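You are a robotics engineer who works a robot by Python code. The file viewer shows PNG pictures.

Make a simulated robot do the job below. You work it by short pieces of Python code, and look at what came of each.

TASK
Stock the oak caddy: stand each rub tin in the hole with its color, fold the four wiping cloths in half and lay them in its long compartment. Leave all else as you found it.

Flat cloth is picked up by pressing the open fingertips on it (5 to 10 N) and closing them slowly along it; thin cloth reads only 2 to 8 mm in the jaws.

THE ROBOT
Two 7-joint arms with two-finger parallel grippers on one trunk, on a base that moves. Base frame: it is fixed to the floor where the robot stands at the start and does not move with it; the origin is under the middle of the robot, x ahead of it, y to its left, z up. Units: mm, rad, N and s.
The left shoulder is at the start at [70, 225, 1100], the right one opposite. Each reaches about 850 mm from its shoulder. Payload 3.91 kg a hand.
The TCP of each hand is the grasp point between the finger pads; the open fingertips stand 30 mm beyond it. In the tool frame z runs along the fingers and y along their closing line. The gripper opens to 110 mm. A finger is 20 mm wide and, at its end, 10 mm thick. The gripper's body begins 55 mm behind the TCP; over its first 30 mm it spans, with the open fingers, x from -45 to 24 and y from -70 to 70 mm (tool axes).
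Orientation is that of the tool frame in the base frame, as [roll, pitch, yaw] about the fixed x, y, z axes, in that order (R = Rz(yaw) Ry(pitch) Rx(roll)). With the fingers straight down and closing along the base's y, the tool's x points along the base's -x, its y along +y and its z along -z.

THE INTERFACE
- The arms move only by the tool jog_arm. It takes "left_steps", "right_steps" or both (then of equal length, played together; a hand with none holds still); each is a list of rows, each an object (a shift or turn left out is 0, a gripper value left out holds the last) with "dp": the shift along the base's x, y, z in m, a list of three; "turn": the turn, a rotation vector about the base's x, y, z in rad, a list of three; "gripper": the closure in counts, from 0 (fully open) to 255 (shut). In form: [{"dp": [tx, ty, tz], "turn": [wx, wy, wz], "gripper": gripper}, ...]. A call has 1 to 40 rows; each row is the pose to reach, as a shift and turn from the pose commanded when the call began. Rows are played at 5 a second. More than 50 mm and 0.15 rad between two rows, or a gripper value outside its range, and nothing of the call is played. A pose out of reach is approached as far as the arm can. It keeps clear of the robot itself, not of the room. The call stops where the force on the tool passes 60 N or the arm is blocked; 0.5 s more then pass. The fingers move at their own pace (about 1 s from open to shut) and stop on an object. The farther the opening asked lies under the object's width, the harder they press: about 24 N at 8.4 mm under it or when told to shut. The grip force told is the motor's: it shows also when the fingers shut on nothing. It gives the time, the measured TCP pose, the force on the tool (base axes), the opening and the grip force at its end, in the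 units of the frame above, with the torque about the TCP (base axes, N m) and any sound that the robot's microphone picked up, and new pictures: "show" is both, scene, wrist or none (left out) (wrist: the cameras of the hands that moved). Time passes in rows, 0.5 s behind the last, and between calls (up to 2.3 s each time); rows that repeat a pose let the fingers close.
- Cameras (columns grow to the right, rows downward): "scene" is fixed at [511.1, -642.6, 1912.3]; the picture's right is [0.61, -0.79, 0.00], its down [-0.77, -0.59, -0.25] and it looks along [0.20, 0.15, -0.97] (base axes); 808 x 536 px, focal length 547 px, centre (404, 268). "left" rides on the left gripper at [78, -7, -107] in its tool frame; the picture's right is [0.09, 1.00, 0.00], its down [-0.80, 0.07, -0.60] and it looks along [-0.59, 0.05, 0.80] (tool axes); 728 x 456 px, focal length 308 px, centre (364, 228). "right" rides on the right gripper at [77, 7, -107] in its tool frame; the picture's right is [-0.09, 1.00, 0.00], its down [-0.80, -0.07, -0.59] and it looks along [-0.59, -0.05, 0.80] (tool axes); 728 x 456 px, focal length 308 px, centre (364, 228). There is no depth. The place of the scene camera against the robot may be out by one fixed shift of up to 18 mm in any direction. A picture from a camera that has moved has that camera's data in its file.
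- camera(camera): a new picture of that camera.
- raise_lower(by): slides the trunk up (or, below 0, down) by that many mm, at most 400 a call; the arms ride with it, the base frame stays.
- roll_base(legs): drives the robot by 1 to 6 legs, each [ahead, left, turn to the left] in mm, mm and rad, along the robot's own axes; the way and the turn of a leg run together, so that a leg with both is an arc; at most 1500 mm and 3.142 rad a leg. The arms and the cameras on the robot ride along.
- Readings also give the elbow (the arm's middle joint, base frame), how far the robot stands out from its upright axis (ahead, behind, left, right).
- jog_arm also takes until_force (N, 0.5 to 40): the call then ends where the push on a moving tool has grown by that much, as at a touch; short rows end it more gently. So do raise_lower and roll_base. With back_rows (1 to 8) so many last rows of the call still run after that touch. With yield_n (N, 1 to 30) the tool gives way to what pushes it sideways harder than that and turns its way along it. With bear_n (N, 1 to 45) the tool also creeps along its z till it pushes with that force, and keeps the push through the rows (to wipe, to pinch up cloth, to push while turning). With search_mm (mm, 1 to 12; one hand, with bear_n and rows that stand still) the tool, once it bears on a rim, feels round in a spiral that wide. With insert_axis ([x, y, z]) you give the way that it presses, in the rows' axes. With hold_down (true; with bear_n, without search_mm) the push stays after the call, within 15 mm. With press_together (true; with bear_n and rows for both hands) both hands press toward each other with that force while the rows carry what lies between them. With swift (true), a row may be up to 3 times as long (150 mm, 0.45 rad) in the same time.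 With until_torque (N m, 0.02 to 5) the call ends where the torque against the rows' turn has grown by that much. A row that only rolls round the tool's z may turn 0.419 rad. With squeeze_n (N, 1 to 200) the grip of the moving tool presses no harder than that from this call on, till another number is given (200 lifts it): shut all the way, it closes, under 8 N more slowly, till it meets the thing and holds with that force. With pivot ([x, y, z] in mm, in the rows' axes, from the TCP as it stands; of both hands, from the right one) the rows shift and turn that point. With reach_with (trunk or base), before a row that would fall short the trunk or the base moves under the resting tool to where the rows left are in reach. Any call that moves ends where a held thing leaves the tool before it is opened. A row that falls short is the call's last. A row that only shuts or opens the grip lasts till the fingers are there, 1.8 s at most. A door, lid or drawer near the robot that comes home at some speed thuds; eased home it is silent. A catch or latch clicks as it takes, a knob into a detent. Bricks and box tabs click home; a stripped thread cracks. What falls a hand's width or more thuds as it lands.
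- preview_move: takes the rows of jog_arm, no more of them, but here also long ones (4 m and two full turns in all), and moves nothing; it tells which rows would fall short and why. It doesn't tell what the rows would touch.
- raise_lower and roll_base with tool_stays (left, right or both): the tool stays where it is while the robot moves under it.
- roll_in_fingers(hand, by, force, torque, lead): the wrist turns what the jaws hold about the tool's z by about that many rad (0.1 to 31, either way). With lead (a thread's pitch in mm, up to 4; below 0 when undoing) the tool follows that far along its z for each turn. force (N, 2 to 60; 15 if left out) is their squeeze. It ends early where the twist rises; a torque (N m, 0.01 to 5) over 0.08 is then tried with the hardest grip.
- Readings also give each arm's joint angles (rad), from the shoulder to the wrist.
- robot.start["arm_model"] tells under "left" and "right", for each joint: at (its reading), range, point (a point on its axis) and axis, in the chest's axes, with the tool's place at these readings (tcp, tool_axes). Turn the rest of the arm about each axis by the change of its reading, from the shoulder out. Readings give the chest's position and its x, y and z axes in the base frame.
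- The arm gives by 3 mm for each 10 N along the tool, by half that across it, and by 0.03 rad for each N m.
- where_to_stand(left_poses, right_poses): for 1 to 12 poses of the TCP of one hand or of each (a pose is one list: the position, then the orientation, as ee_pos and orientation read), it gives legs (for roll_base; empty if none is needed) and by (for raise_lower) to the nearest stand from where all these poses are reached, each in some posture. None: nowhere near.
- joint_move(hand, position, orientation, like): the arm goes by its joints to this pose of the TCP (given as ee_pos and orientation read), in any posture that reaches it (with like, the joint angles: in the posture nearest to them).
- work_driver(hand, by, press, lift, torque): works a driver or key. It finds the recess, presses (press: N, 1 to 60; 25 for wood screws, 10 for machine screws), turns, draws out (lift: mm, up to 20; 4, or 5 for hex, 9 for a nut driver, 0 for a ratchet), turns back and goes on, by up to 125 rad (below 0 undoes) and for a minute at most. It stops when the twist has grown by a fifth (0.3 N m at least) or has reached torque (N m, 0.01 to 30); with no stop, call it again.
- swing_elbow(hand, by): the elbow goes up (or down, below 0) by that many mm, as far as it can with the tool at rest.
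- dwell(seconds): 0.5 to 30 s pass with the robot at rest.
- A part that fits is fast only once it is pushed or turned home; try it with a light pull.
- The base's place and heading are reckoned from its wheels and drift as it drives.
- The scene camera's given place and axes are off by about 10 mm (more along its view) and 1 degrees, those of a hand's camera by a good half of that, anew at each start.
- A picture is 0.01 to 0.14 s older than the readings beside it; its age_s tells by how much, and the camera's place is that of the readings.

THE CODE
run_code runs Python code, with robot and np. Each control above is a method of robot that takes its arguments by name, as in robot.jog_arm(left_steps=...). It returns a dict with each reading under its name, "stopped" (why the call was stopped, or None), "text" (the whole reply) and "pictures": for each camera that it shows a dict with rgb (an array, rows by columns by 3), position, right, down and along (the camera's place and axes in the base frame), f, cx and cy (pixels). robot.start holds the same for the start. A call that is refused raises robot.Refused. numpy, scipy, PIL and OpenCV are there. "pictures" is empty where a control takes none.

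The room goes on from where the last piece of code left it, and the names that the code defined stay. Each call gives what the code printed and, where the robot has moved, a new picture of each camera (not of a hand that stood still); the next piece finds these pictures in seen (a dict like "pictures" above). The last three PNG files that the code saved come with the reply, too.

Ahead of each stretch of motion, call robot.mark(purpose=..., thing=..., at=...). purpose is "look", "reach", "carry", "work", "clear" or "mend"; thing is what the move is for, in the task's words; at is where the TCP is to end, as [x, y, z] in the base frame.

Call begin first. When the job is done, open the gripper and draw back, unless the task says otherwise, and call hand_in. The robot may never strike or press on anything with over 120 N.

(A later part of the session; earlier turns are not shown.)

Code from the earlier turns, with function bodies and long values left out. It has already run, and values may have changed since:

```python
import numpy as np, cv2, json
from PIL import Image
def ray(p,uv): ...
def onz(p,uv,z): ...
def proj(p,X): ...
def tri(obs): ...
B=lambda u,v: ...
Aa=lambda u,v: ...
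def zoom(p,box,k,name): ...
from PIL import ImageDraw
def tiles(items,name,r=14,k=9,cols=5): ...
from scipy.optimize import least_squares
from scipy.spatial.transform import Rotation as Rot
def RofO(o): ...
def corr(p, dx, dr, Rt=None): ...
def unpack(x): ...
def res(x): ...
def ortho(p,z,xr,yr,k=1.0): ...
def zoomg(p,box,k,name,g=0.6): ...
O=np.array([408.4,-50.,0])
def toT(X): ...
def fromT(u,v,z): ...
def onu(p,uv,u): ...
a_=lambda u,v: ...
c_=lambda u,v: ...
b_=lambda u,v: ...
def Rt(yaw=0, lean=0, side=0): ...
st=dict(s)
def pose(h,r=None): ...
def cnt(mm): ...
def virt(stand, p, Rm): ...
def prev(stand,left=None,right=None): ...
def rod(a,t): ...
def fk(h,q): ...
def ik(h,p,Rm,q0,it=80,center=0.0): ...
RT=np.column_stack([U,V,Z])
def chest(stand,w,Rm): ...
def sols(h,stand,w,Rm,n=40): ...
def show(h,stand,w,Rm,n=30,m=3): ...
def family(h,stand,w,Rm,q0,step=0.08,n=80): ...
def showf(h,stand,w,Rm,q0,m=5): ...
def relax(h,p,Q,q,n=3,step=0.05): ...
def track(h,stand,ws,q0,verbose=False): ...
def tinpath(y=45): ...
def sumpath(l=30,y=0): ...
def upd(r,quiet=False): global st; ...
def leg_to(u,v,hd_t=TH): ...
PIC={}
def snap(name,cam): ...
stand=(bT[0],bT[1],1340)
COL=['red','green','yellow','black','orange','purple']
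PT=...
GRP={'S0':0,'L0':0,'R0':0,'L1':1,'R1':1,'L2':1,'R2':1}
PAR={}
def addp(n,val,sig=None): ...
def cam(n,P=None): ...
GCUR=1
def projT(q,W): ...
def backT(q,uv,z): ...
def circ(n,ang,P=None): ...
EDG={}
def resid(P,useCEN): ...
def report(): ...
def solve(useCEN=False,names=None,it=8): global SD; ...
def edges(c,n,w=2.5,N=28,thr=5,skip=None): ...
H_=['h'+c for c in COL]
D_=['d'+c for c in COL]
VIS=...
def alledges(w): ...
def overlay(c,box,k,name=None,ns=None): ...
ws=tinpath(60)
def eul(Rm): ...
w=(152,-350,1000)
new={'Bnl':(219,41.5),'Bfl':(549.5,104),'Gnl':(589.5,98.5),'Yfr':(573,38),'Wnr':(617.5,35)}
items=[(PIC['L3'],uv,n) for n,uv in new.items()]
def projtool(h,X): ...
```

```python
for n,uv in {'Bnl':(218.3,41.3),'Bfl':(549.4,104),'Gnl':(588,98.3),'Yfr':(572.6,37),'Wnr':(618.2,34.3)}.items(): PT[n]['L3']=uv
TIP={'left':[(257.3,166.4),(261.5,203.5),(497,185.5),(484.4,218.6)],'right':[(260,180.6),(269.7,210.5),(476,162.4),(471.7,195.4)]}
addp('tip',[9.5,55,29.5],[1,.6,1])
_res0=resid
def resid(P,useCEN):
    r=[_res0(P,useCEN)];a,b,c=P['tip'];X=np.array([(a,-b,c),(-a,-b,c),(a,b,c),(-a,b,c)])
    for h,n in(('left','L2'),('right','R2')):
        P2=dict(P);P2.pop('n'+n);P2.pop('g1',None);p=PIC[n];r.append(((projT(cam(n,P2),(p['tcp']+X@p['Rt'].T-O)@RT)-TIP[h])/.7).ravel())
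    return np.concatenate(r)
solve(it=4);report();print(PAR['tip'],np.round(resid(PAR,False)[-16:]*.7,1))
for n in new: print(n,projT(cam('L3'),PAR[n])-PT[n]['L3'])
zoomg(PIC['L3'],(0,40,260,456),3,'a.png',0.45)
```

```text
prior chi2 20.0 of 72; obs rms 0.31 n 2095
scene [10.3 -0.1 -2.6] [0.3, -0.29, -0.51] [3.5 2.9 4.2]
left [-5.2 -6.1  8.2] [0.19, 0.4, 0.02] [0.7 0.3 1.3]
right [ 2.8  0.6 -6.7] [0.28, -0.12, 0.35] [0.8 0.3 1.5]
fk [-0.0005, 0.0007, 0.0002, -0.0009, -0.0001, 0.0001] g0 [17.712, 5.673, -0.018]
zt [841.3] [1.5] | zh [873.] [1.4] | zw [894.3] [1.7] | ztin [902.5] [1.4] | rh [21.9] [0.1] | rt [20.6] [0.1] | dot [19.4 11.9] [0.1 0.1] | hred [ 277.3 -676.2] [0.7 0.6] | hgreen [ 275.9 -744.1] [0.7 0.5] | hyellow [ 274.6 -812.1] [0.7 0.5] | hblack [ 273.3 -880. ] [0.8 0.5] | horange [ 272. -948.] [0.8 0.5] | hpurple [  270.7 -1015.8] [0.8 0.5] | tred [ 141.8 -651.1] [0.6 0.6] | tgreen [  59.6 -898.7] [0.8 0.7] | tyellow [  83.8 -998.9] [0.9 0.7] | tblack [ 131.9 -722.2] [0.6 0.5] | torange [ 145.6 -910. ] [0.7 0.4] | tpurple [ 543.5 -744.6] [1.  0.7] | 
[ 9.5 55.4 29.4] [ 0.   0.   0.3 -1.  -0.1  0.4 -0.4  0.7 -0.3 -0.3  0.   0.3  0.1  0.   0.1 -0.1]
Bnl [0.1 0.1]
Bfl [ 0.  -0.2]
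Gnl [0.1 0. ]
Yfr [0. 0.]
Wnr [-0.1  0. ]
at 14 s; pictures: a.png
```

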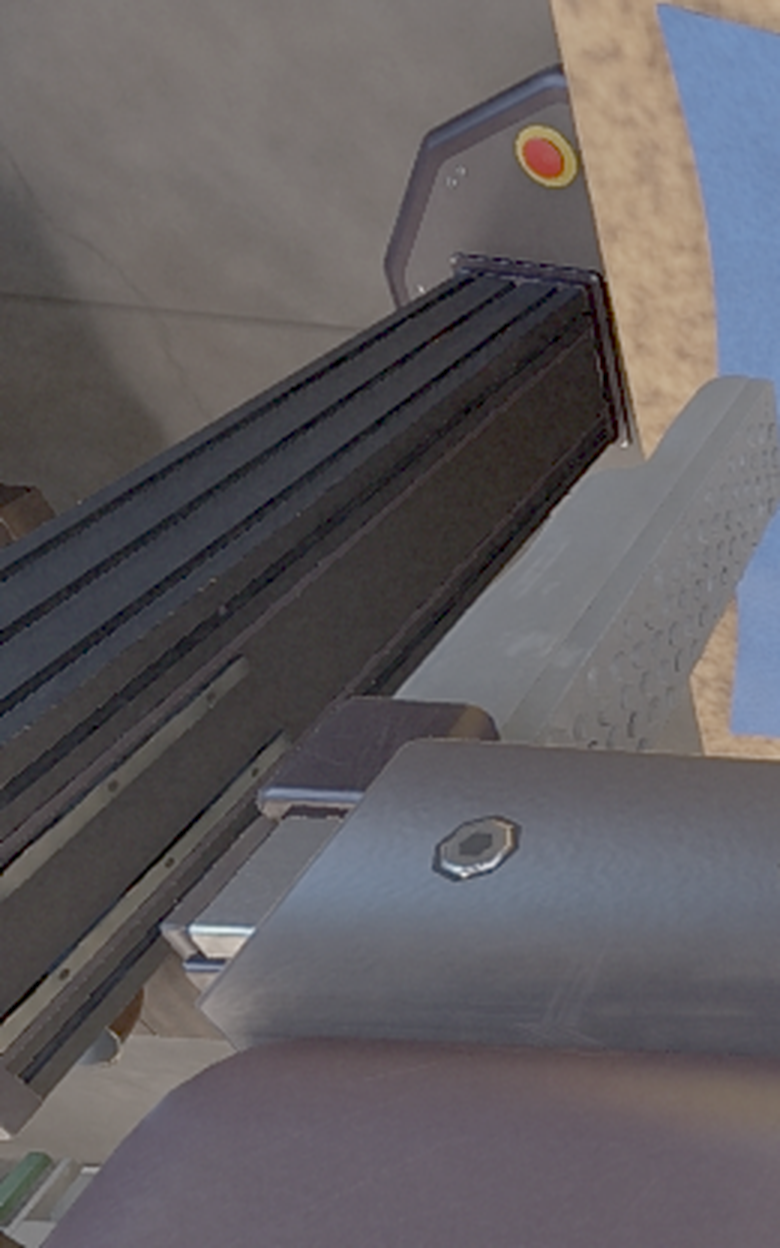

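```python
w=(*PAR['tyellow'],990)
robot.mark(purpose='reach',thing='yellow rub tin',at=fromT(w[0],w[1],908).tolist())
r=upd(robot.joint_move(hand='right',position=fromT(*w).tolist(),orientation=eul(Rt(60)),like=[1.72,1.32,-2.08,2.21,-1.25,-0.18,1.38]))
def addpic(n,h,vis,w=3):
    snap(n,h);GRP[n]=GCUR;addp('n'+n,np.zeros(6),[.6]*3+[.002]*3);VIS[n]=vis
    for c in vis: edges(n,c,w)
addpic('R3','right',[])
overlay('R3',(0,0,728,456),2,'a.png')
r=prev(None,None,tinpath(60))
```

```text
t 18.0 stopped None
  left T [ 152.1 -349.6 1000. ] F [-1.0, -0.4, 0.5] open 110.0 0.1 q [1.77, 1.37, -2.06, 2.02, -1.29, -0.09, 0.67]
  right T [  84.6 -999.1  989.6] F [-0.9, -1.4, 0.6] open 110.0 0.1 q [1.65, 1.29, -2.0, 2.2, -1.28, -0.19, 1.35]
  base [-242.7 -692.2] hd -2.5 chest z 1340.1 []
every row is in reach
at 18 s; pictures: scene, right, a.png
```

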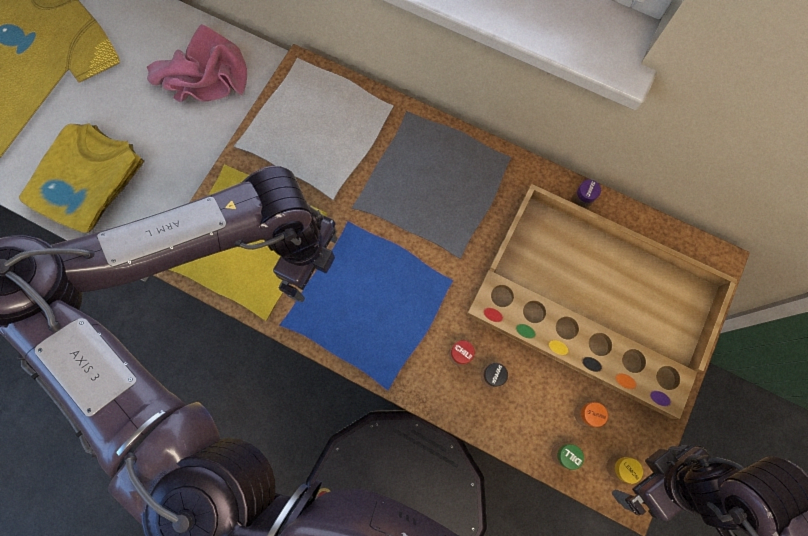

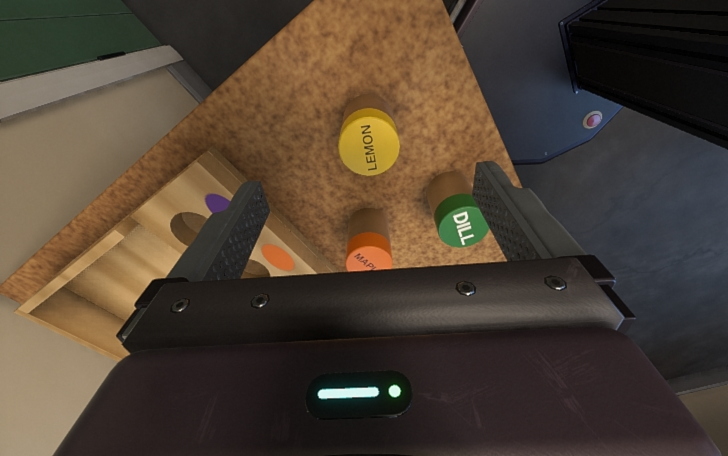

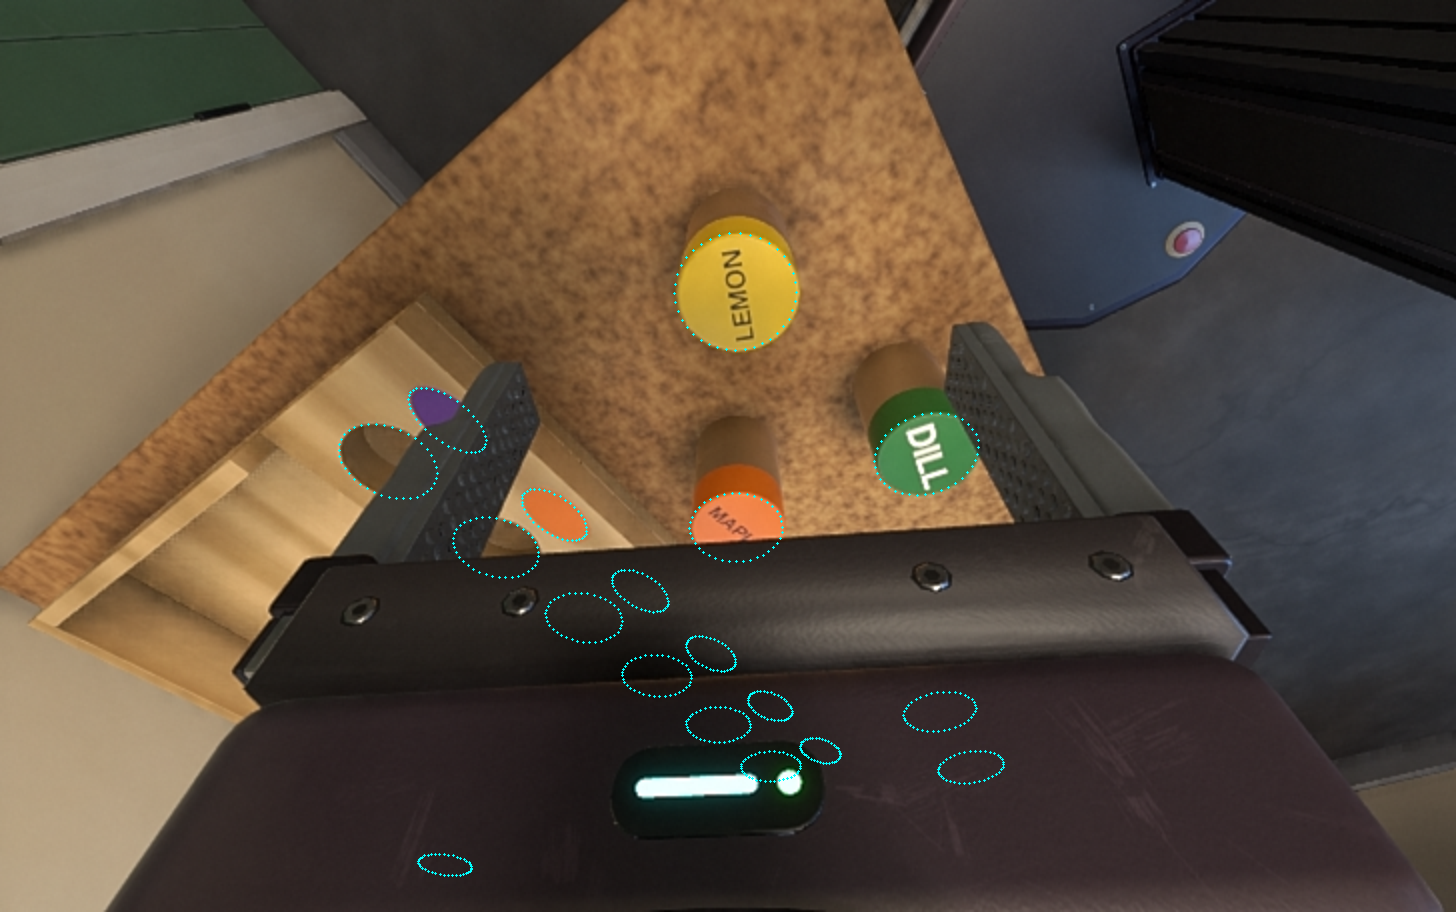

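```python
GR={'left':0,'right':0}
def dense(h,wps,rr=45):
    p0,Q0=pose(h);Ps=[p0];Qs=[Q0];Gs=[GR[h]]
    for wp in wps:
        w,Rm,op=(list(wp)+[None,None])[:3]
        Ps.append(fromT(*w));Qs.append(Qs[-1] if Rm is None else Rm);Gs.append(Gs[-1] if op is None else cnt(op))
    Ps=np.array(Ps);n=len(Ps)-1;ts=np.linspace(0,n,200*n+1)
    lin=lambda t,A:np.stack([np.interp(t,np.arange(n+1),A[:,k]) for k in range(A.shape[1])],-1)
    A=np.c_[Ps-p0,np.array([Rot.from_matrix(Q@Q0.T).as_rotvec() for Q in Qs]),Gs];X=lin(ts,A);Ln=np.maximum(np.linalg.norm(np.diff(Ps,axis=0),axis=1),1e-6)
    for i in range(1,n):
        a=min(.5,rr/Ln[i-1]);b=min(.5,rr/Ln[i]);m=(ts>=i-a)&(ts<=i+b);t=((ts[m]-(i-a))/(a+b))[:,None]
        X[m]=(1-t)**2*lin(np.array([i-a]),A)+2*t*(1-t)*A[i]+t*t*lin(np.array([i+b]),A)
    return X
def costs(X,v,wv): 
    d=np.diff(X,axis=0);return np.r_[0,np.cumsum(np.maximum(np.maximum(np.linalg.norm(d[:,:3],axis=1)/v,np.linalg.norm(d[:,3:6],axis=1)/wv),1e-9))]
def profile(Ltot,ramp=(2,3)):
    n=max(1,int(np.ceil(Ltot)))
    while True:
        k=np.arange(n);w=np.minimum(1,np.minimum((k+1)/(ramp[0]+1),(n-k)/(ramp[1]+1)))
        if w.sum()>=Ltot: return np.cumsum(w)/w.sum()
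        n+=1
def mkrows(X,fr,c):
    return [{'dp':(x[:3]/1000).tolist(),'turn':x[3:6].tolist(),'gripper':int(round(x[6]))} for x in np.stack([np.interp(fr*c[-1],c,X[:,k]) for k in range(7)],1)]
def plan(left=None,right=None,v=42,wv=.13,rr=45,ramp=(2,3)):
    D={h:dense(h,w,rr) for h,w in(('left',left),('right',right)) if w is not None};Cs={h:costs(X,v,wv) for h,X in D.items()}
    fr=profile(max(c[-1] for c in Cs.values()),ramp)
    return {h+'_steps':mkrows(D[h],fr,Cs[h]) for h in D}
def play(rows,check=True,quiet=False,**kw):
    if check:
        t=robot.preview_move(**rows)['text']
        if 'every row is in reach' not in t: raise RuntimeError(t)
    r=robot.jog_arm(**rows,**kw)
    for k,v in rows.items(): GR[k[:-6]]=v[-1].get('gripper',GR[k[:-6]])
    upd(r,quiet);return r
def go(left=None,right=None,v=42,wv=.13,rr=45,ramp=(2,3),**kw): return play(plan(left,right,v,wv,rr,ramp),**kw)
def grip(h,mm,**kw): return play({h+'_steps':[{'gripper':cnt(mm)}]},check=False,**kw)
VIS['R3']=['tyellow','tgreen','dorange']
for c in VIS['R3']: edges('R3',c,2.5)
solve(it=3);report()
w=PAR['tyellow']
robot.mark(purpose='reach',thing='yellow rub tin',at=fromT(*w,908).tolist())
go(right=[((*w,950),Rt(60),66),((*w,908),Rt(60),66)],v=28)
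addpic('R4','right',[])
r=grip('right',0,squeeze_n=16);print(r['text'])
snap('R5','right');overlay('R5',(200,60,540,290),4,'a.png')
```

```text
prior chi2 20.4 of 78; obs rms 0.32 n 2174
scene [ 9.9 -0.1 -2.8] [0.3, -0.31, -0.52] [3.4 2.9 4.1]
left [-5.1 -6.1  8. ] [0.19, 0.41, 0.03] [0.7 0.3 1.3]
right [ 3.   0.6 -7. ] [0.27, -0.12, 0.35] [0.7 0.3 1.3]
fk [-0.0007, 0.0009, 0.0002, -0.0006, 0.0, 0.0003] g0 [17.958, 5.858, -0.018]
zt [841.5] [1.4] | zh [873.1] [1.3] | zw [894.4] [1.6] | ztin [902.6] [1.3] | rh [21.9] [0.1] | rt [20.6] [0.1] | dot [19.4 11.9] [0.1 0.1] | hred [ 277.2 -676.1] [0.6 0.6] | hgreen [ 275.7 -744. ] [0.6 0.5] | hyellow [ 274.5 -812. ] [0.6 0.4] | hblack [ 273.1 -879.9] [0.6 0.4] | horange [ 271.8 -947.9] [0.6 0.4] | hpurple [  270.5 -1015.7] [0.7 0.5] | tred [ 141.7 -651. ] [0.6 0.5] | tgreen [  59.5 -898.5] [0.6 0.5] | tyellow [  83.5 -998.5] [0.6 0.5] | tblack [ 131.7 -722.1] [0.6 0.5] | torange [ 145.4 -909.9] [0.5 0.4] | tpurple [ 543.3 -744.6] [0.9 0.7] | 
t 19.6 stopped None
  left T [ 152.1 -349.6 1000. ] F [-1.1, -0.6, 0.0] open 110.0 0.1 q [1.77, 1.37, -2.06, 2.02, -1.29, -0.09, 0.67]
  right T [  82.7 -998.6  908.3] F [-1.2, -0.4, 1.2] open 66.4 0.0 q [1.45, 1.2, -2.06, 2.05, -1.03, -0.31, 1.25]
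  base [-242.7 -692.2] hd -2.5 chest z 1340.1 []
t 21.3 stopped None
  left T [ 151.8 -349.7 1000.1] F [-1.3, -0.5, 0.1] open 110.0 0.0 q [1.77, 1.37, -2.06, 2.02, -1.29, -0.09, 0.67]
  right T [  82.4 -998.4  908.5] F [0.0, -0.9, 2.2] open 41.2 13.9 q [1.44, 1.2, -2.06, 2.05, -1.03, -0.31, 1.25]
  base [-242.7 -692.2] hd -2.5 chest z 1340.2 []
t: 21.3
left_ee_pos: [623.9, -364.5, 1000.1]
left_orientation: [3.14, 0.002, 1.759]
left_contact_force: [-1.3, -0.5, 0.1]
left_mean force: [-1.24, -0.54, 0.19]
left_wrist_torque: [0.09, -0.25, -0.15]
left_opening: 110.0
left_gripper_force: 0.0
left_joint angles: [1.772, 1.37, -2.059, 2.021, -1.286, -0.091, 0.674]
left_elbow: [375.0, -242.0, 1347.0]
right_ee_pos: [679.0, -1014.6, 908.5]
right_orientation: [-3.14, 0.003, -1.902]
right_contact_force: [0.0, -0.9, 2.2]
right_mean force: [-0.85, -0.53, 1.16]
right_wrist_torque: [0.18, -0.09, 0.1]
right_opening: 41.2
right_gripper_force: 13.9
right_joint angles: [1.445, 1.204, -2.061, 2.051, -1.031, -0.311, 1.246]
right_elbow: [564.0, -1240.0, 1315.0]
right joints allow a turn about the tool's z of: [1.745, -4.363]
trunk travel left (down, up): [-835.0, 105.0]
robot x, y, heading: [301.6, -775.7, 0.147]
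stands out: [450.0, 260.0, 590.0, 570.0]
chest position: [306.4, -772.9, 1340.2]
chest axes: [[0.9897, 0.1432, -0.0028], [-0.1432, 0.9897, -0.0001], [0.0028, 0.0005, 1.0]]
at 21 s; pictures: scene, right, a.png
```

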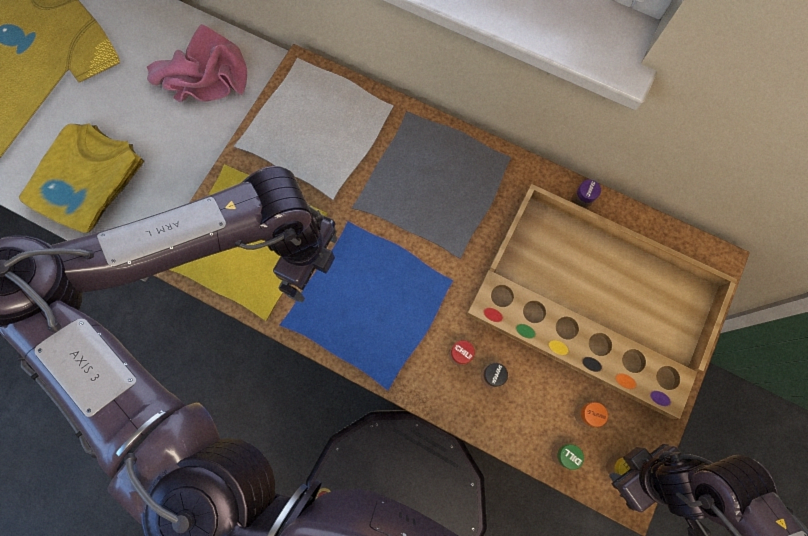

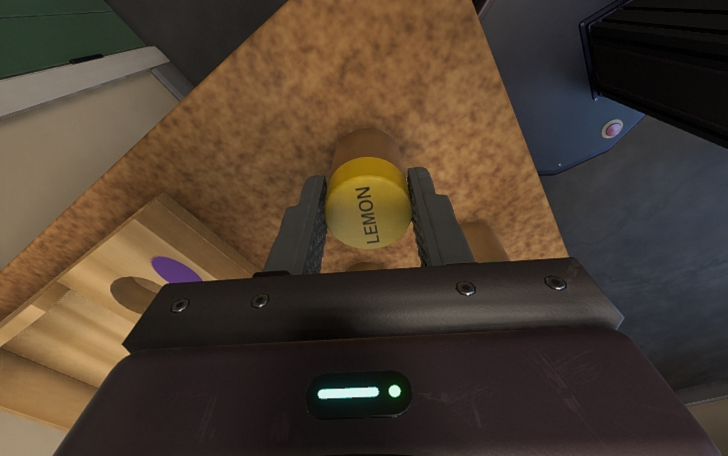

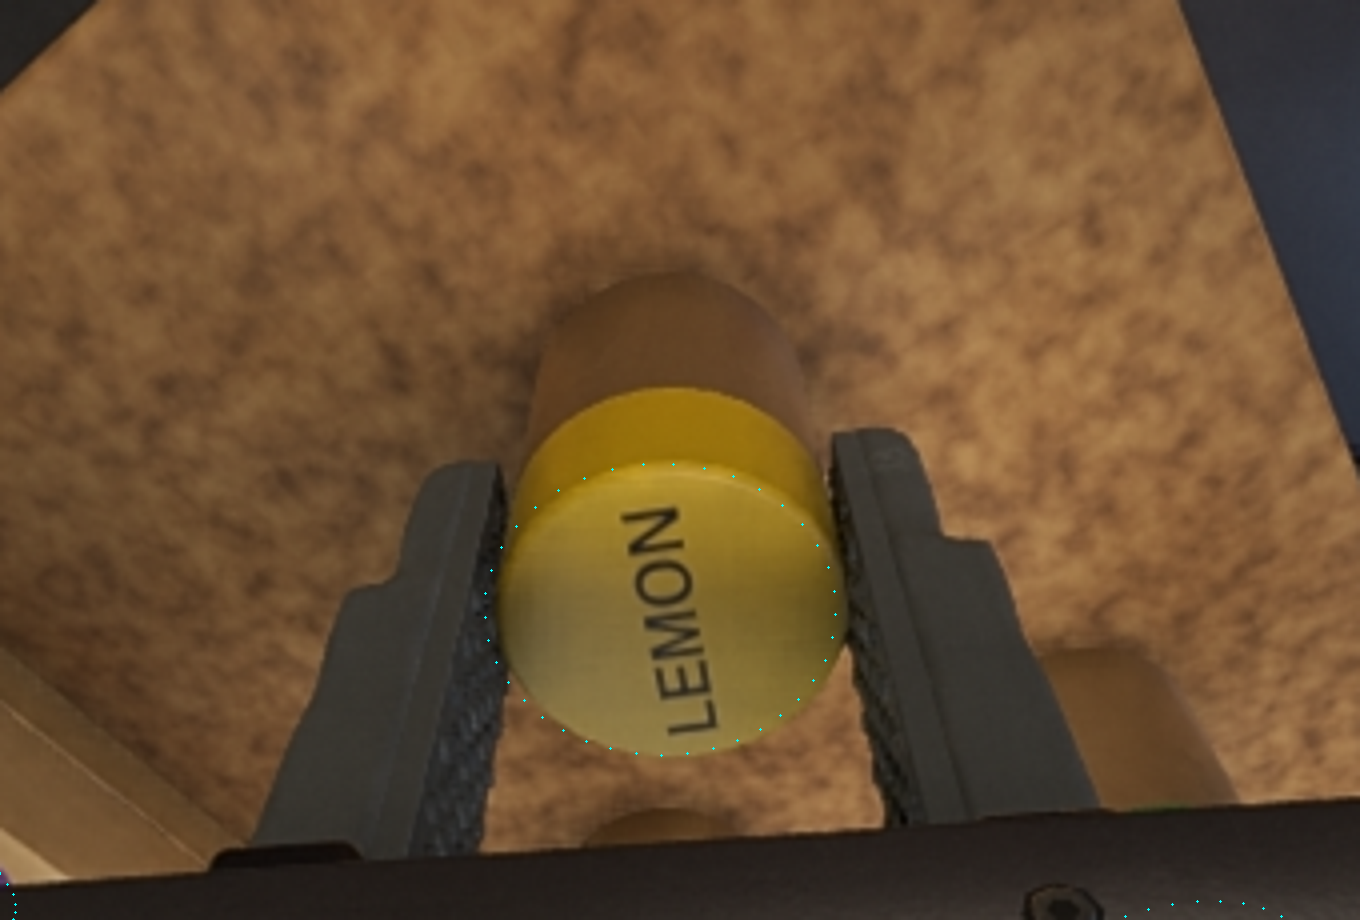

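```python
BODY=np.array([(140,275),(600,250),(645,320),(728,440),(728,456),(40,456),(110,335)],'f4')
HELD=np.array([(250,285),(280,203),(302,170),(326,163),(329,132),(365,118),(404,132),(409,158),(436,158),(460,193),(484,264)],'f4')
def inpoly(P_,p): return cv2.pointPolygonTest(P_,(float(p[0]),float(p[1])),False)>=0
PLACED=[]
def fitlocal(n,circs,skip=None,w=3,free=(0,1)):
    # fits the picture's own shift against known circles
    for ww in(w,1.8):
        E={}
        for c in circs:
            edges(n,c,ww,N=40,skip=skip)
            if (n,c) in EDG:E[c]=EDG.pop((n,c))
        def rs(x):
            P=dict(PAR);P['n'+n]=np.r_[x,0,0,0];q=cam(n,P)
            return np.concatenate([((projT(q,circ(c,a))-p)*nr).sum(1) for c,(a,p,nr) in E.items()]+[x/[3,3,1]])
        f=least_squares(rs,PAR['n'+n][:3],loss='cauchy',f_scale=.5);PAR['n'+n]=np.r_[f.x,0,0,0]
    print(' picture shift',f.x@RT,'rms %.2f'%np.sqrt(np.mean(f.fun**2)),{c:len(e[0]) for c,e in E.items()})
def fittop(n,guess,w=5):
    # free circle (lid top) in 3D, level
    z0=PAR['ztin'].copy();PAR['tX']=np.array(guess[:2]);PAR['ztin']=np.array([guess[2]])
    try:
        for ww in(w,3,2):
            edges(n,'tX',ww,N=48,thr=4);a,p,nr=EDG.pop((n,'tX'));q=cam(n)
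            def rs(x):
                P=dict(PAR);P['tX']=x[:2];P['ztin']=x[2:];return np.r_[((projT(q,circ('tX',a,P))-p)*nr).sum(1),(x[2]-guess[2])/.25]
            f=least_squares(rs,np.r_[PAR['tX'],PAR['ztin']],loss='cauchy',f_scale=.5);PAR['tX']=f.x[:2];PAR['ztin']=f.x[2:]
    finally: PAR['ztin']=z0;PAR.pop('tX')
    return f.x,np.sqrt(np.mean(f.fun**2))
def held_check(n,c,off):
    snap(n,'right');PAR['n'+n]=np.zeros(6);tc=toT(PIC[n]['tcp'])
    circs=['h'+k for k in COL if k not in PLACED]+D_
    q=cam(n);occ=[]
    for k in PLACED:
        a=np.linspace(0,6.28,24);occ.append(cv2.convexHull(np.concatenate([projT(q,np.c_[PAR['h'+k][0]+24*np.cos(a),PAR['h'+k][1]+24*np.sin(a),a*0+z]) for z in(873,910)]).astype('f4')))
    fitlocal(n,circs,skip=lambda p,a:inpoly(BODY,p) or inpoly(HELD,p) or any(inpoly(o,p) for o in occ))
    top,e=fittop(n,tc+off);print(' tin top',top,'rms %.2f'%e,'minus tcp',top-tc,'hole minus tin',PAR['h'+c]-top[:2]);return top,tc
PAR['nR5']=np.zeros(6);tc=toT(PIC['R5']['tcp']);top,e=fittop('R5',np.r_[tc[:2],902.6]);off=top-tc;print('in hand',off,e)
hw=PAR['hyellow']-off[:2]
robot.mark(purpose='carry',thing='yellow rub tin',at=fromT(*hw,914).tolist())
go(right=[((*tc[:2],1000),Rt(60)),((*hw,1000),Rt(60)),((*hw,951),Rt(60))],rr=35)
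top,tc=held_check('R6','yellow',off)
overlay('R6',(150,40,620,290),3,'a.png',H_+D_)
```

```text
in hand [-0.1  0.7 -5.8] 0.58475457796037
t 24.6 stopped None
  left T [ 152.3 -349.1  999.6] F [-0.8, -0.5, 0.7] open 110.0 0.1 q [1.78, 1.38, -2.05, 2.03, -1.3, -0.09, 0.68]
  right T [ 275.5 -812.6  951.4] F [-0.8, 1.0, 0.7] open 41.2 13.7 q [1.57, 0.35, -1.97, 1.39, -1.17, 0.06, 1.52]
  base [-242.7 -692.2] hd -2.5 chest z 1335.7 []
 picture shift [ 0.1  0.  -0.2] rms 0.36 {'hyellow': 7, 'hblack': 40, 'dred': 21, 'dgreen': 27, 'dyellow': 40, 'dblack': 20}
 tin top [ 275.7 -812.2  945.6] rms 0.52 minus tcp [ 0.3  0.4 -5.8] hole minus tin [-1.3  0.3]
at 25 s; pictures: scene, right, a.png
```

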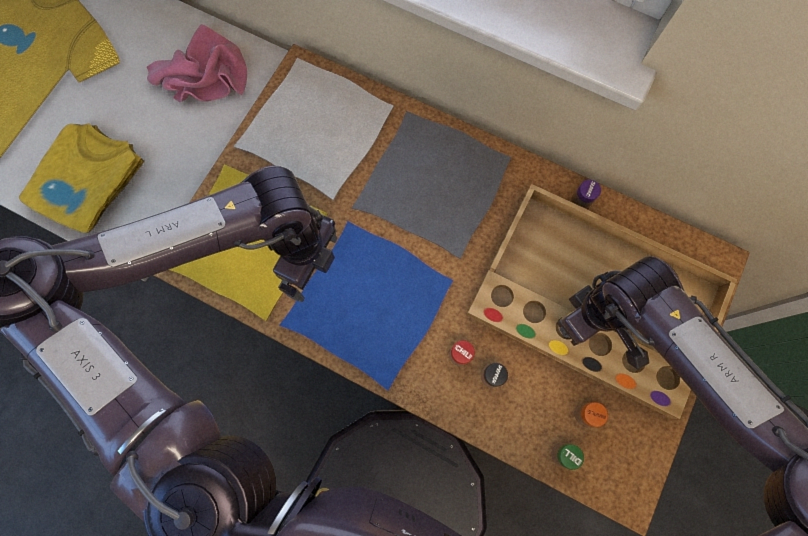

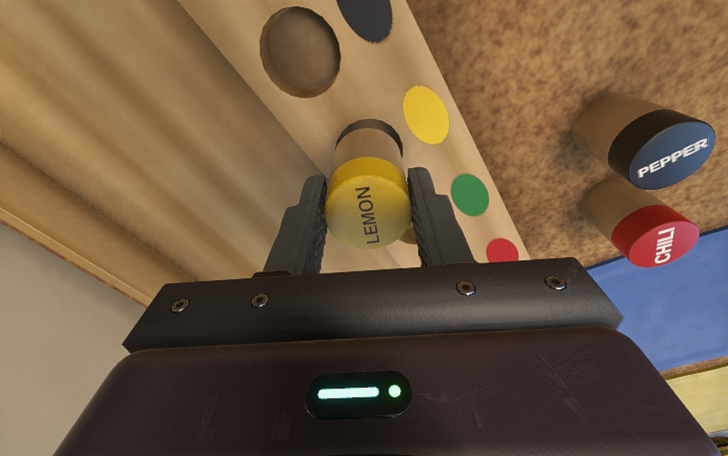

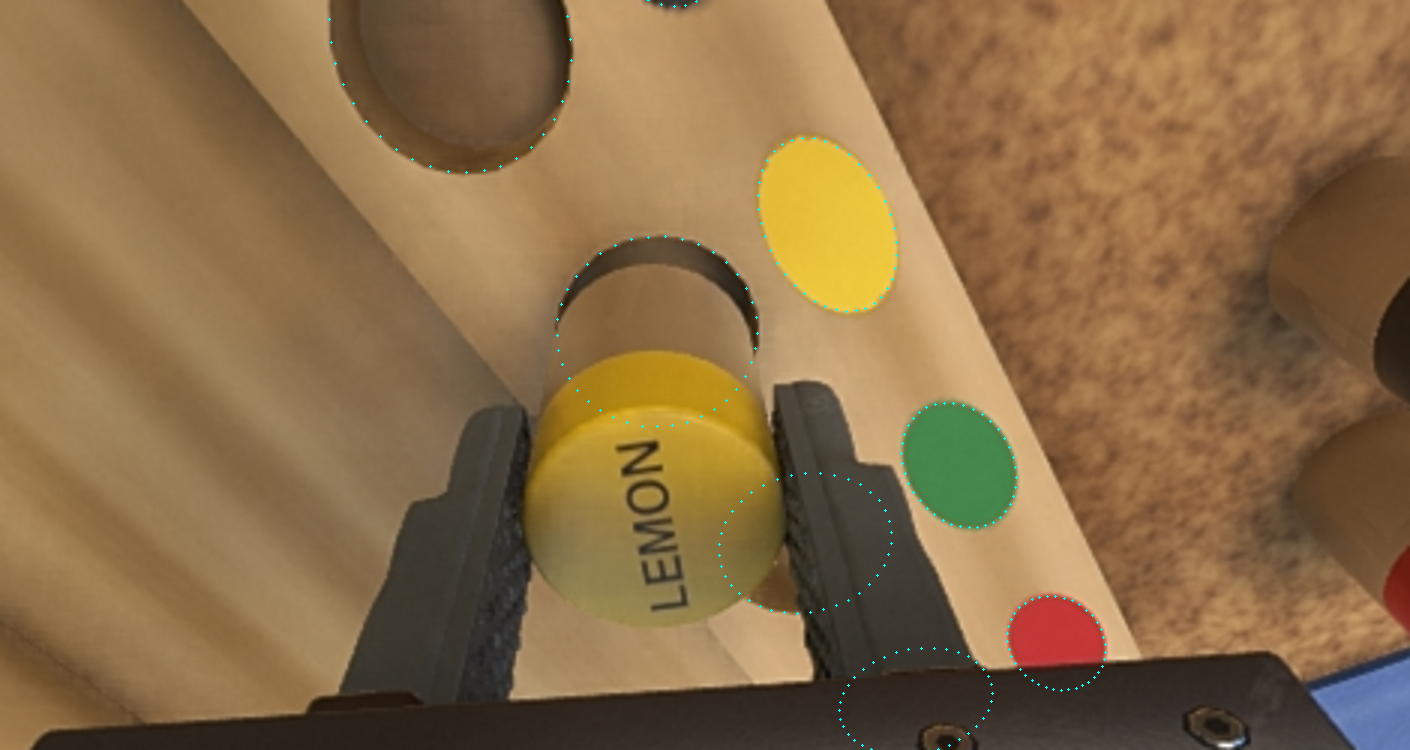

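```python
def insert(c,top,tc,zend,Rm=None):
    d=PAR['h'+c]-top[:2];xy=tc[:2]+d
    zs=[tc[2]-5]+list(np.arange(tc[2]-10,zend,-5))+[zend];p0,Q0=pose('right')
    rv=[0,0,0] if Rm is None else Rot.from_matrix(Rm@Q0.T).as_rotvec().tolist()
    rows=[{'dp':((fromT(*xy,z)-p0)/1000).tolist(),'turn':rv} for z in zs]
    r=robot.jog_arm(right_steps=rows,until_force=6);upd(r);return r
r=insert('yellow',top,tc,906,Rt(60));print(r['text'][:300])
```

```text
t 26.7 stopped stopped in row 8 (right hand): the force on the tool changed by as much as was asked; the commanded pose now lies on the row's line, as far along as the tool got
  left T [ 152.9 -349.1  999.3] F [-1.5, -1.4, 1.4] open 110.0 0.0 q [1.78, 1.38, -2.05, 2.03, -1.3, -0.09, 0.68]
  right T [ 274.2 -812.4  920.4] F [-1.6, 0.0, 0.1] open 41.2 13.3 q [1.5, 0.34, -1.98, 1.34, -1.13, 0.03, 1.5]
  base [-242.7 -692.2] hd -2.5 chest z 1335.6 []
t: 26.7
left_ee_pos: [624.8, -363.7, 999.3]
left_orientation: [-3.142, 0.002, 1.759]
left_contact_force: [-1.5, -1.4, 1.4]
left_wrist_torque: [0.17, -0.22, 0.0]
left_opening: 110.0
left_gripper_force: 0.0
left_joint angles: [1.782, 1.375, -2.053, 2.032, -1.302, -0.086, 0.681]
left_elbow: [373.1, -24
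at 27 s; pictures: scene, right
```

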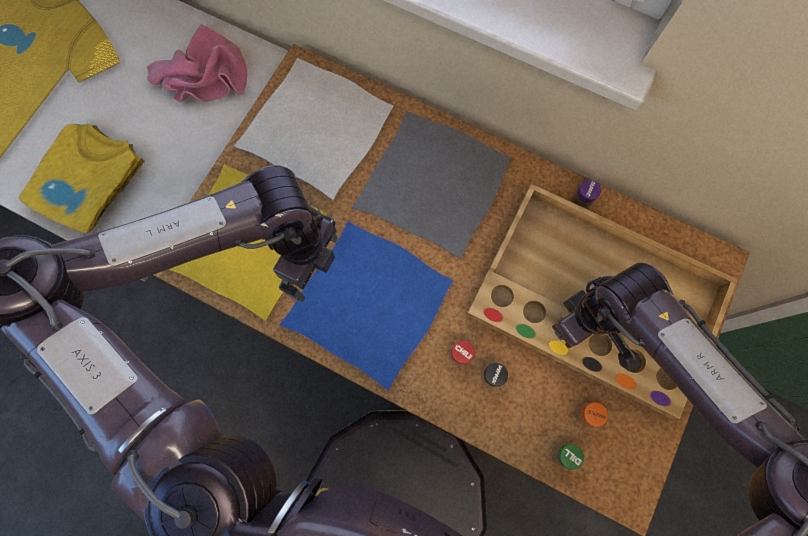

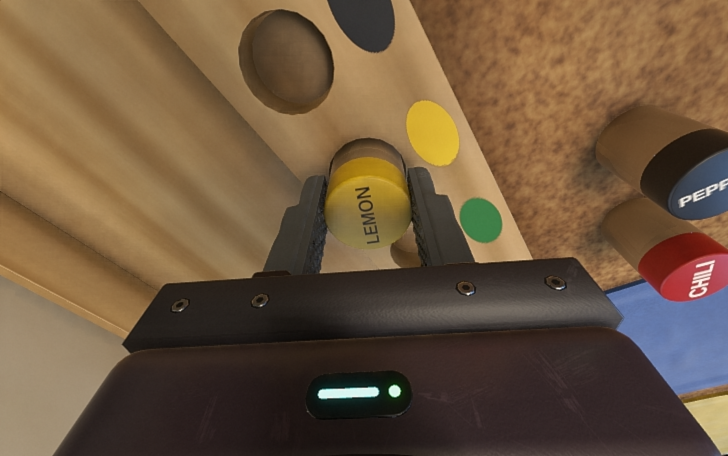

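```python
def draw(c,box,k,curves,name=None,g=1):
    p=PIC[c];im=Image.fromarray((255*(p['rgb']/255.)**g).astype('uint8')).crop(box);im=im.resize((int(im.width*k),int(im.height*k)),Image.BICUBIC);d=ImageDraw.Draw(im);q=cam(c)
    for W,col in curves:
        for a in (projT(q,np.atleast_2d(W))-np.array(box[:2])+.5)*k-.5: d.ellipse([a[0]-1.5,a[1]-1.5,a[0]+1.5,a[1]+1.5],fill=col)
    if name: im.save(name)
    return im
def ring(xy,r,z,n=40): a=np.linspace(0,2*np.pi,n);return np.c_[xy[0]+r*np.cos(a),xy[1]+r*np.sin(a),a*0+z]
snap('R7','right');PAR['nR7']=np.zeros(6)
draw('R7',(225,0,425,190),6,[(ring(PAR['hblack'],21.9,z),col) for z,col in((873.1,'cyan'),(853.4,'red'),(848,'lime'))],'a.png',.7)
```

```text
at 27 s; pictures: a.png
```

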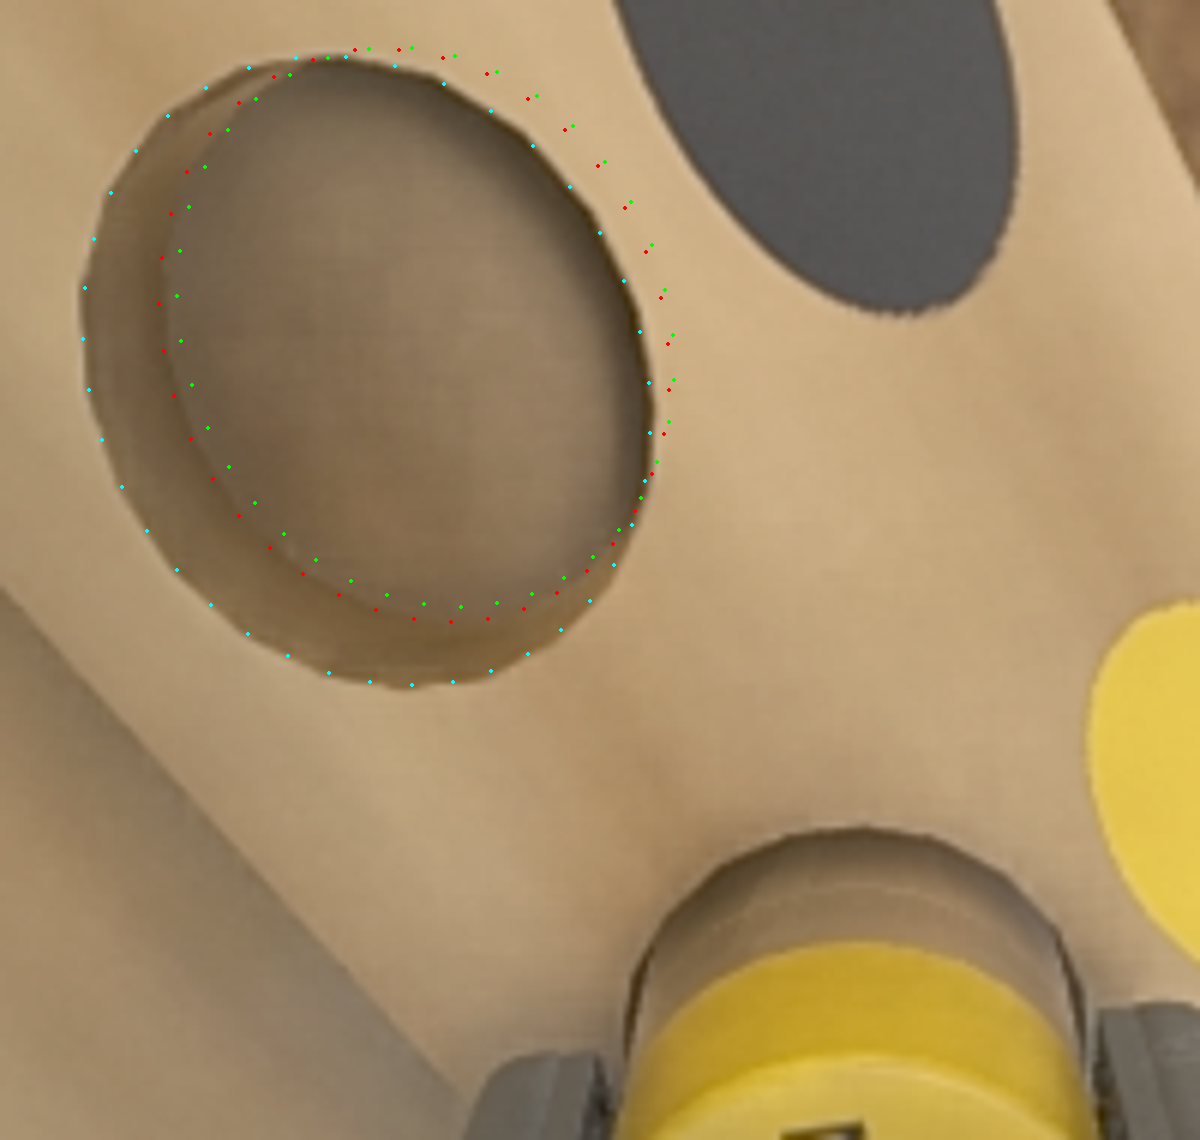

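```python
NAME=lambda c:c+' rub tin'
def release_and_reach(cprev,c,Rm):
    tc=toT(st['right_ee_pos']);w=PAR['t'+c]
    robot.mark(purpose='clear',thing=NAME(cprev),at=fromT(tc[0],tc[1],965).tolist())
    grip('right',64,quiet=True);PLACED.append(cprev)
    robot.mark(purpose='reach',thing=NAME(c),at=fromT(*w,908).tolist())
    go(right=[((tc[0],tc[1],978),None,64),((*w,975),Rm,66),((*w,908),Rm,66)],rr=30,quiet=True)
def take_and_carry(c,Rm,tag):
    tc=toT(st['right_ee_pos']);print('at',tc,'aim',PAR['t'+c])
    assert np.linalg.norm(tc[:2]-PAR['t'+c])<3.5 and not st['stopped']
    grip('right',0,squeeze_n=16,quiet=True);print('opening',st['right_opening'],st['right_gripper_force']);assert 38<st['right_opening']<44
    n=tag+'a';snap(n,'right');PAR['n'+n]=np.zeros(6);tc=toT(PIC[n]['tcp']);top,e=fittop(n,np.r_[tc[:2],902.6]);off=top-tc;print('in hand',off,e)
    hw=PAR['h'+c]-off[:2]
    robot.mark(purpose='carry',thing=NAME(c),at=fromT(*hw,920).tolist())
    go(right=[((*tc[:2],1002),Rm),((*hw,1002),Rm),((*hw,951),Rm)],rr=35,quiet=True)
    return held_check(tag+'b',c,off)
release_and_reach('yellow','black',Rt(60))
top,tc=take_and_carry('black',Rt(60),'Rk')
```

```text
at [ 132.3 -722.   907.9] aim [ 131.7 -722.1]
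opening 41.2 14.1
in hand [ 0.4  1.5 -6.8] 0.9903210808547424
 picture shift [ 0.2 -0.  -0.3] rms 0.40 {'horange': 40, 'dgreen': 20, 'dyellow': 27, 'dblack': 40, 'dorange': 21}
 tin top [ 273.8 -880.1  943.7] rms 0.60 minus tcp [ 0.5  1.4 -6.8] hole minus tin [-0.6  0.2]
at 34 s; pictures: scene, right
```

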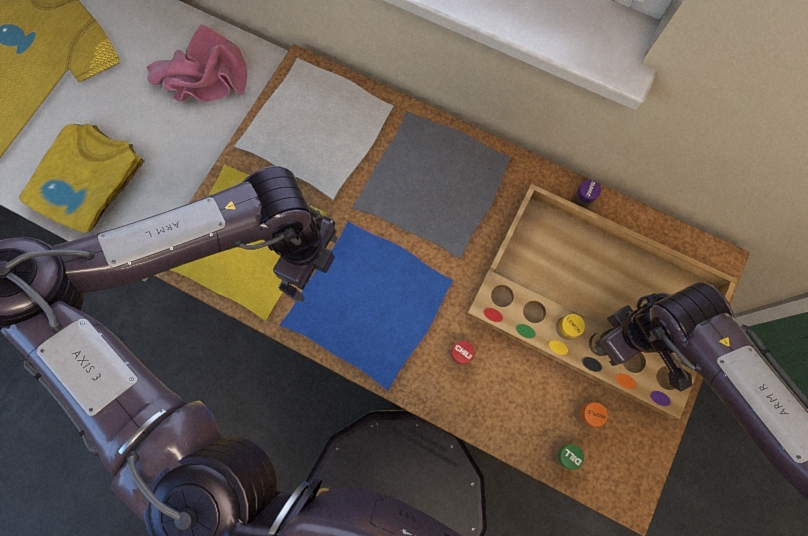

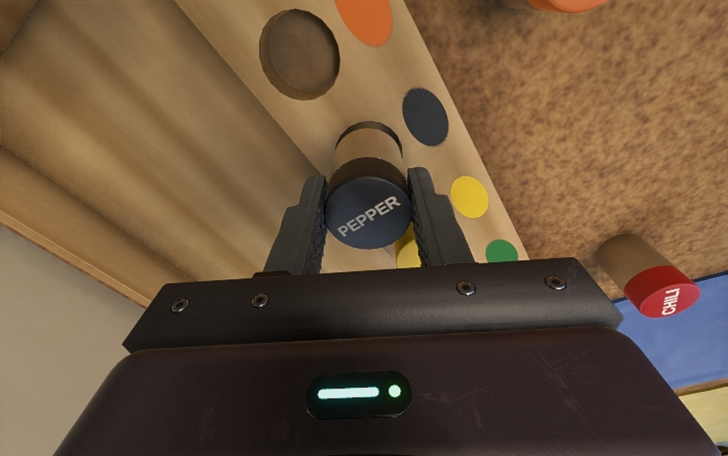

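```python
def seat(c,top,tc,Rm):
    r=insert(c,top,tc,tc[2]-(top[2]-914.5)-6,Rm);z=toT(st['right_ee_pos'])[2]-tc[2]+top[2];print('lid top now at',round(z,1));assert z<917.5
seat('black',top,tc,Rt(60))
release_and_reach('black','orange',Rt(60))
top,tc=take_and_carry('orange',Rt(60),'Ro')
```

```text
t 36.1 stopped stopped in row 8 (right hand): the force on the tool changed by as much as was asked; the commanded pose now lies on the row's line, as far along as the tool got
  left T [ 152.5 -349.1  999.5] F [0.1, 0.3, -0.6] open 110.0 0.1 q [1.78, 1.38, -2.05, 2.03, -1.3, -0.09, 0.68]
  right T [ 272.7 -881.1  919.9] F [-1.5, -1.1, -0.2] open 41.2 13.7 q [1.55, 0.49, -2.06, 1.41, -1.07, 0.06, 1.42]
  base [-242.7 -692.2] hd -2.5 chest z 1335.0 []
lid top now at 913.1
at [ 145.2 -910.1  907.2] aim [ 145.4 -909.9]
opening 41.2 14.7
in hand [-0.4 -0.3 -5.2] 0.5646413084159826
 picture shift [ 0.3  0.1 -0.3] rms 0.40 {'horange': 8, 'hpurple': 40, 'dyellow': 20, 'dblack': 27, 'dorange': 40, 'dpurple': 20}
 tin top [ 272.  -947.7  945.3] rms 0.59 minus tcp [-0.1 -0.2 -5.2] hole minus tin [-0.2 -0.1]
at 43 s; pictures: scene, right
```

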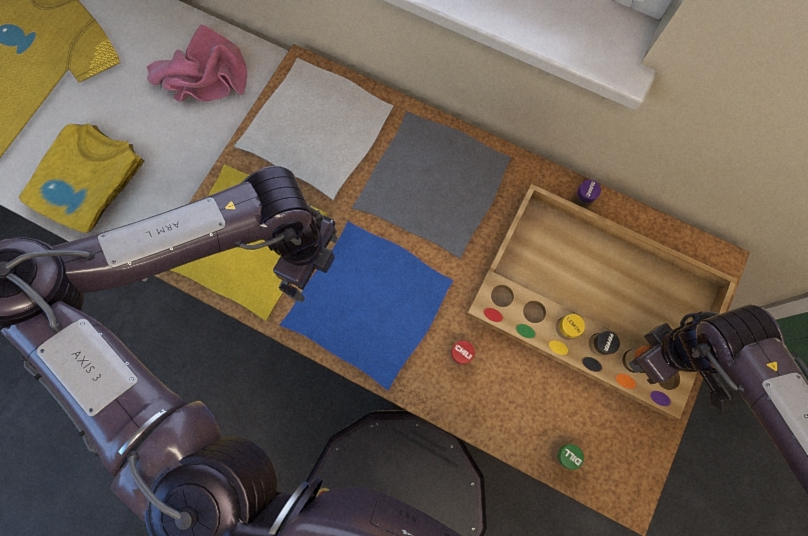

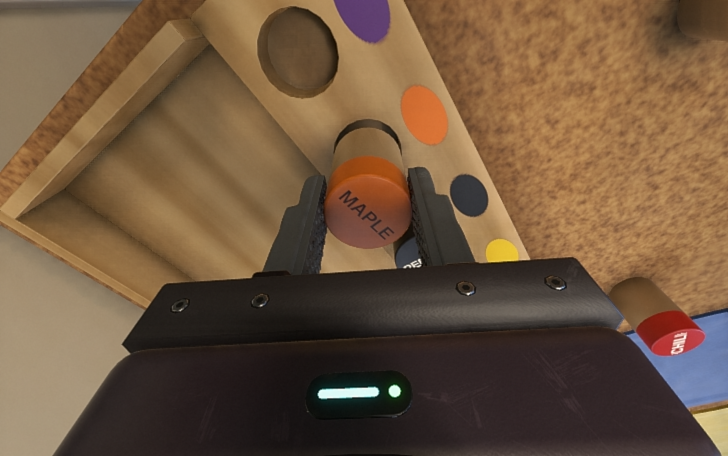

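```python
seat('orange',top,tc,Rt(60))
release_and_reach('orange','green',Rt(60))
top,tc=take_and_carry('green',Rt(60),'Rg')
```

```text
t 45.4 stopped stopped in row 8 (right hand): the force on the tool changed by as much as was asked; the commanded pose now lies on the row's line, as far along as the tool got
  left T [ 152.5 -349.4  999.5] F [-2.3, 1.2, -0.5] open 110.0 0.0 q [1.77, 1.38, -2.04, 2.03, -1.3, -0.09, 0.68]
  right T [ 272.2 -947.7  919.8] F [-0.6, 0.0, 0.3] open 41.2 13.9 q [1.56, 0.64, -2.07, 1.42, -1.06, 0.06, 1.27]
  base [-242.7 -692.2] hd -2.5 chest z 1335.1 []
lid top now at 914.6
at [  59.2 -899.5  907.2] aim [  59.5 -898.5]
opening 41.2 13.9
in hand [ 0.8  2.1 -6.4] 0.9920941372194554
 picture shift [ 0.3 -0.2 -0. ] rms 0.28 {'hpurple': 40, 'dblack': 40, 'dorange': 40, 'dpurple': 40}
 tin top [ 114.1 -858.1  995.3] rms 0.74 minus tcp [-0.1  2.3 -6.4] hole minus tin [161.6 114.1]
at 52 s; pictures: scene, right
```

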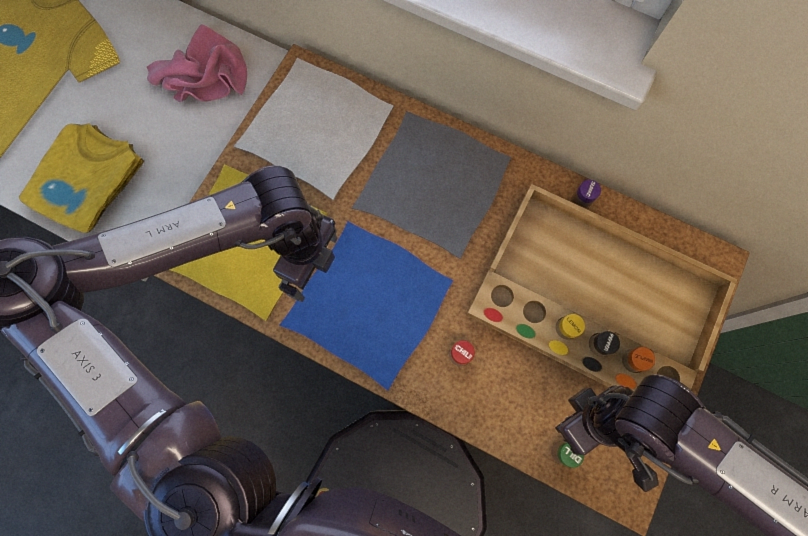

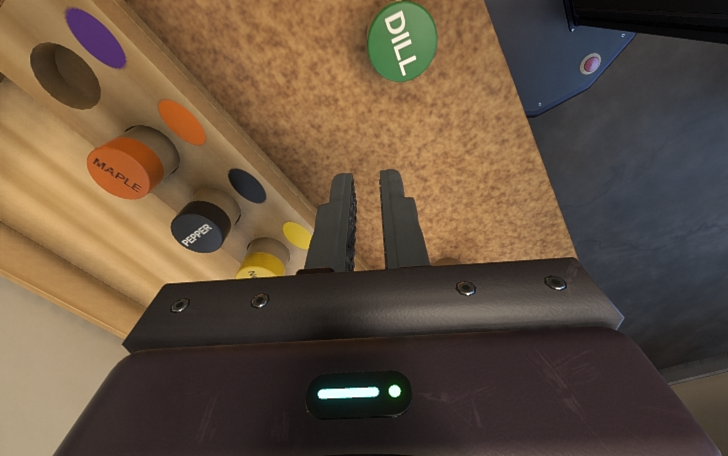

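```python
print(st['text'])
snap('Rg2','right');PAR['nRg2']=PAR['nRgb'].copy()
g=backT(cam('Rg2'),(402,42),902.6);top,e=fittop('Rg2',g);print(top,e,'was',PAR['tgreen'])
Image.fromarray(PIC['Rga']['rgb']).crop((200,60,540,290)).resize((1360,920),Image.LANCZOS).save('a.png')
```

```text
t: 52.2
left_ee_pos: [624.8, -363.6, 999.4]
left_orientation: [-3.142, 0.002, 1.759]
left_contact_force: [1.5, 0.7, 0.8]
left_wrist_torque: [-0.06, 0.2, -0.04]
left_opening: 110.0
left_gripper_force: 0.1
left_joint angles: [1.773, 1.375, -2.042, 2.028, -1.304, -0.086, 0.677]
left_elbow: [374.0, -242.0, 1342.0]
right_ee_pos: [684.0, -873.0, 1001.7]
right_orientation: [3.14, -0.002, -1.904]
right_contact_force: [-0.6, -1.1, 0.7]
right_wrist_torque: [0.24, -0.3, 0.2]
right_opening: 12.0
right_gripper_force: 0.8
right_joint angles: [1.698, 0.763, -1.97, 2.161, -1.258, -0.096, 1.843]
right_elbow: [658.0, -1145.0, 1357.0]
right joints allow a turn about the tool's z of: [1.222, -4.887]
trunk travel left (down, up): [-830.0, 110.0]
robot x, y, heading: [301.5, -775.7, 0.147]
stands out: [450.0, 260.0, 590.0, 490.0]
chest position: [307.5, -771.4, 1335.1]
chest axes: [[0.9897, 0.1431, -0.0039], [-0.1432, 0.9897, -0.0012], [0.0036, 0.0017, 1.0]]
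stopped in row 5 (right hand): the held thing left the tool; the commanded pose is now the measured one
[  62.9 -896.6  899.7] 1.6944429605374112 was [  59.5 -898.5]
at 53 s; pictures: a.png
```

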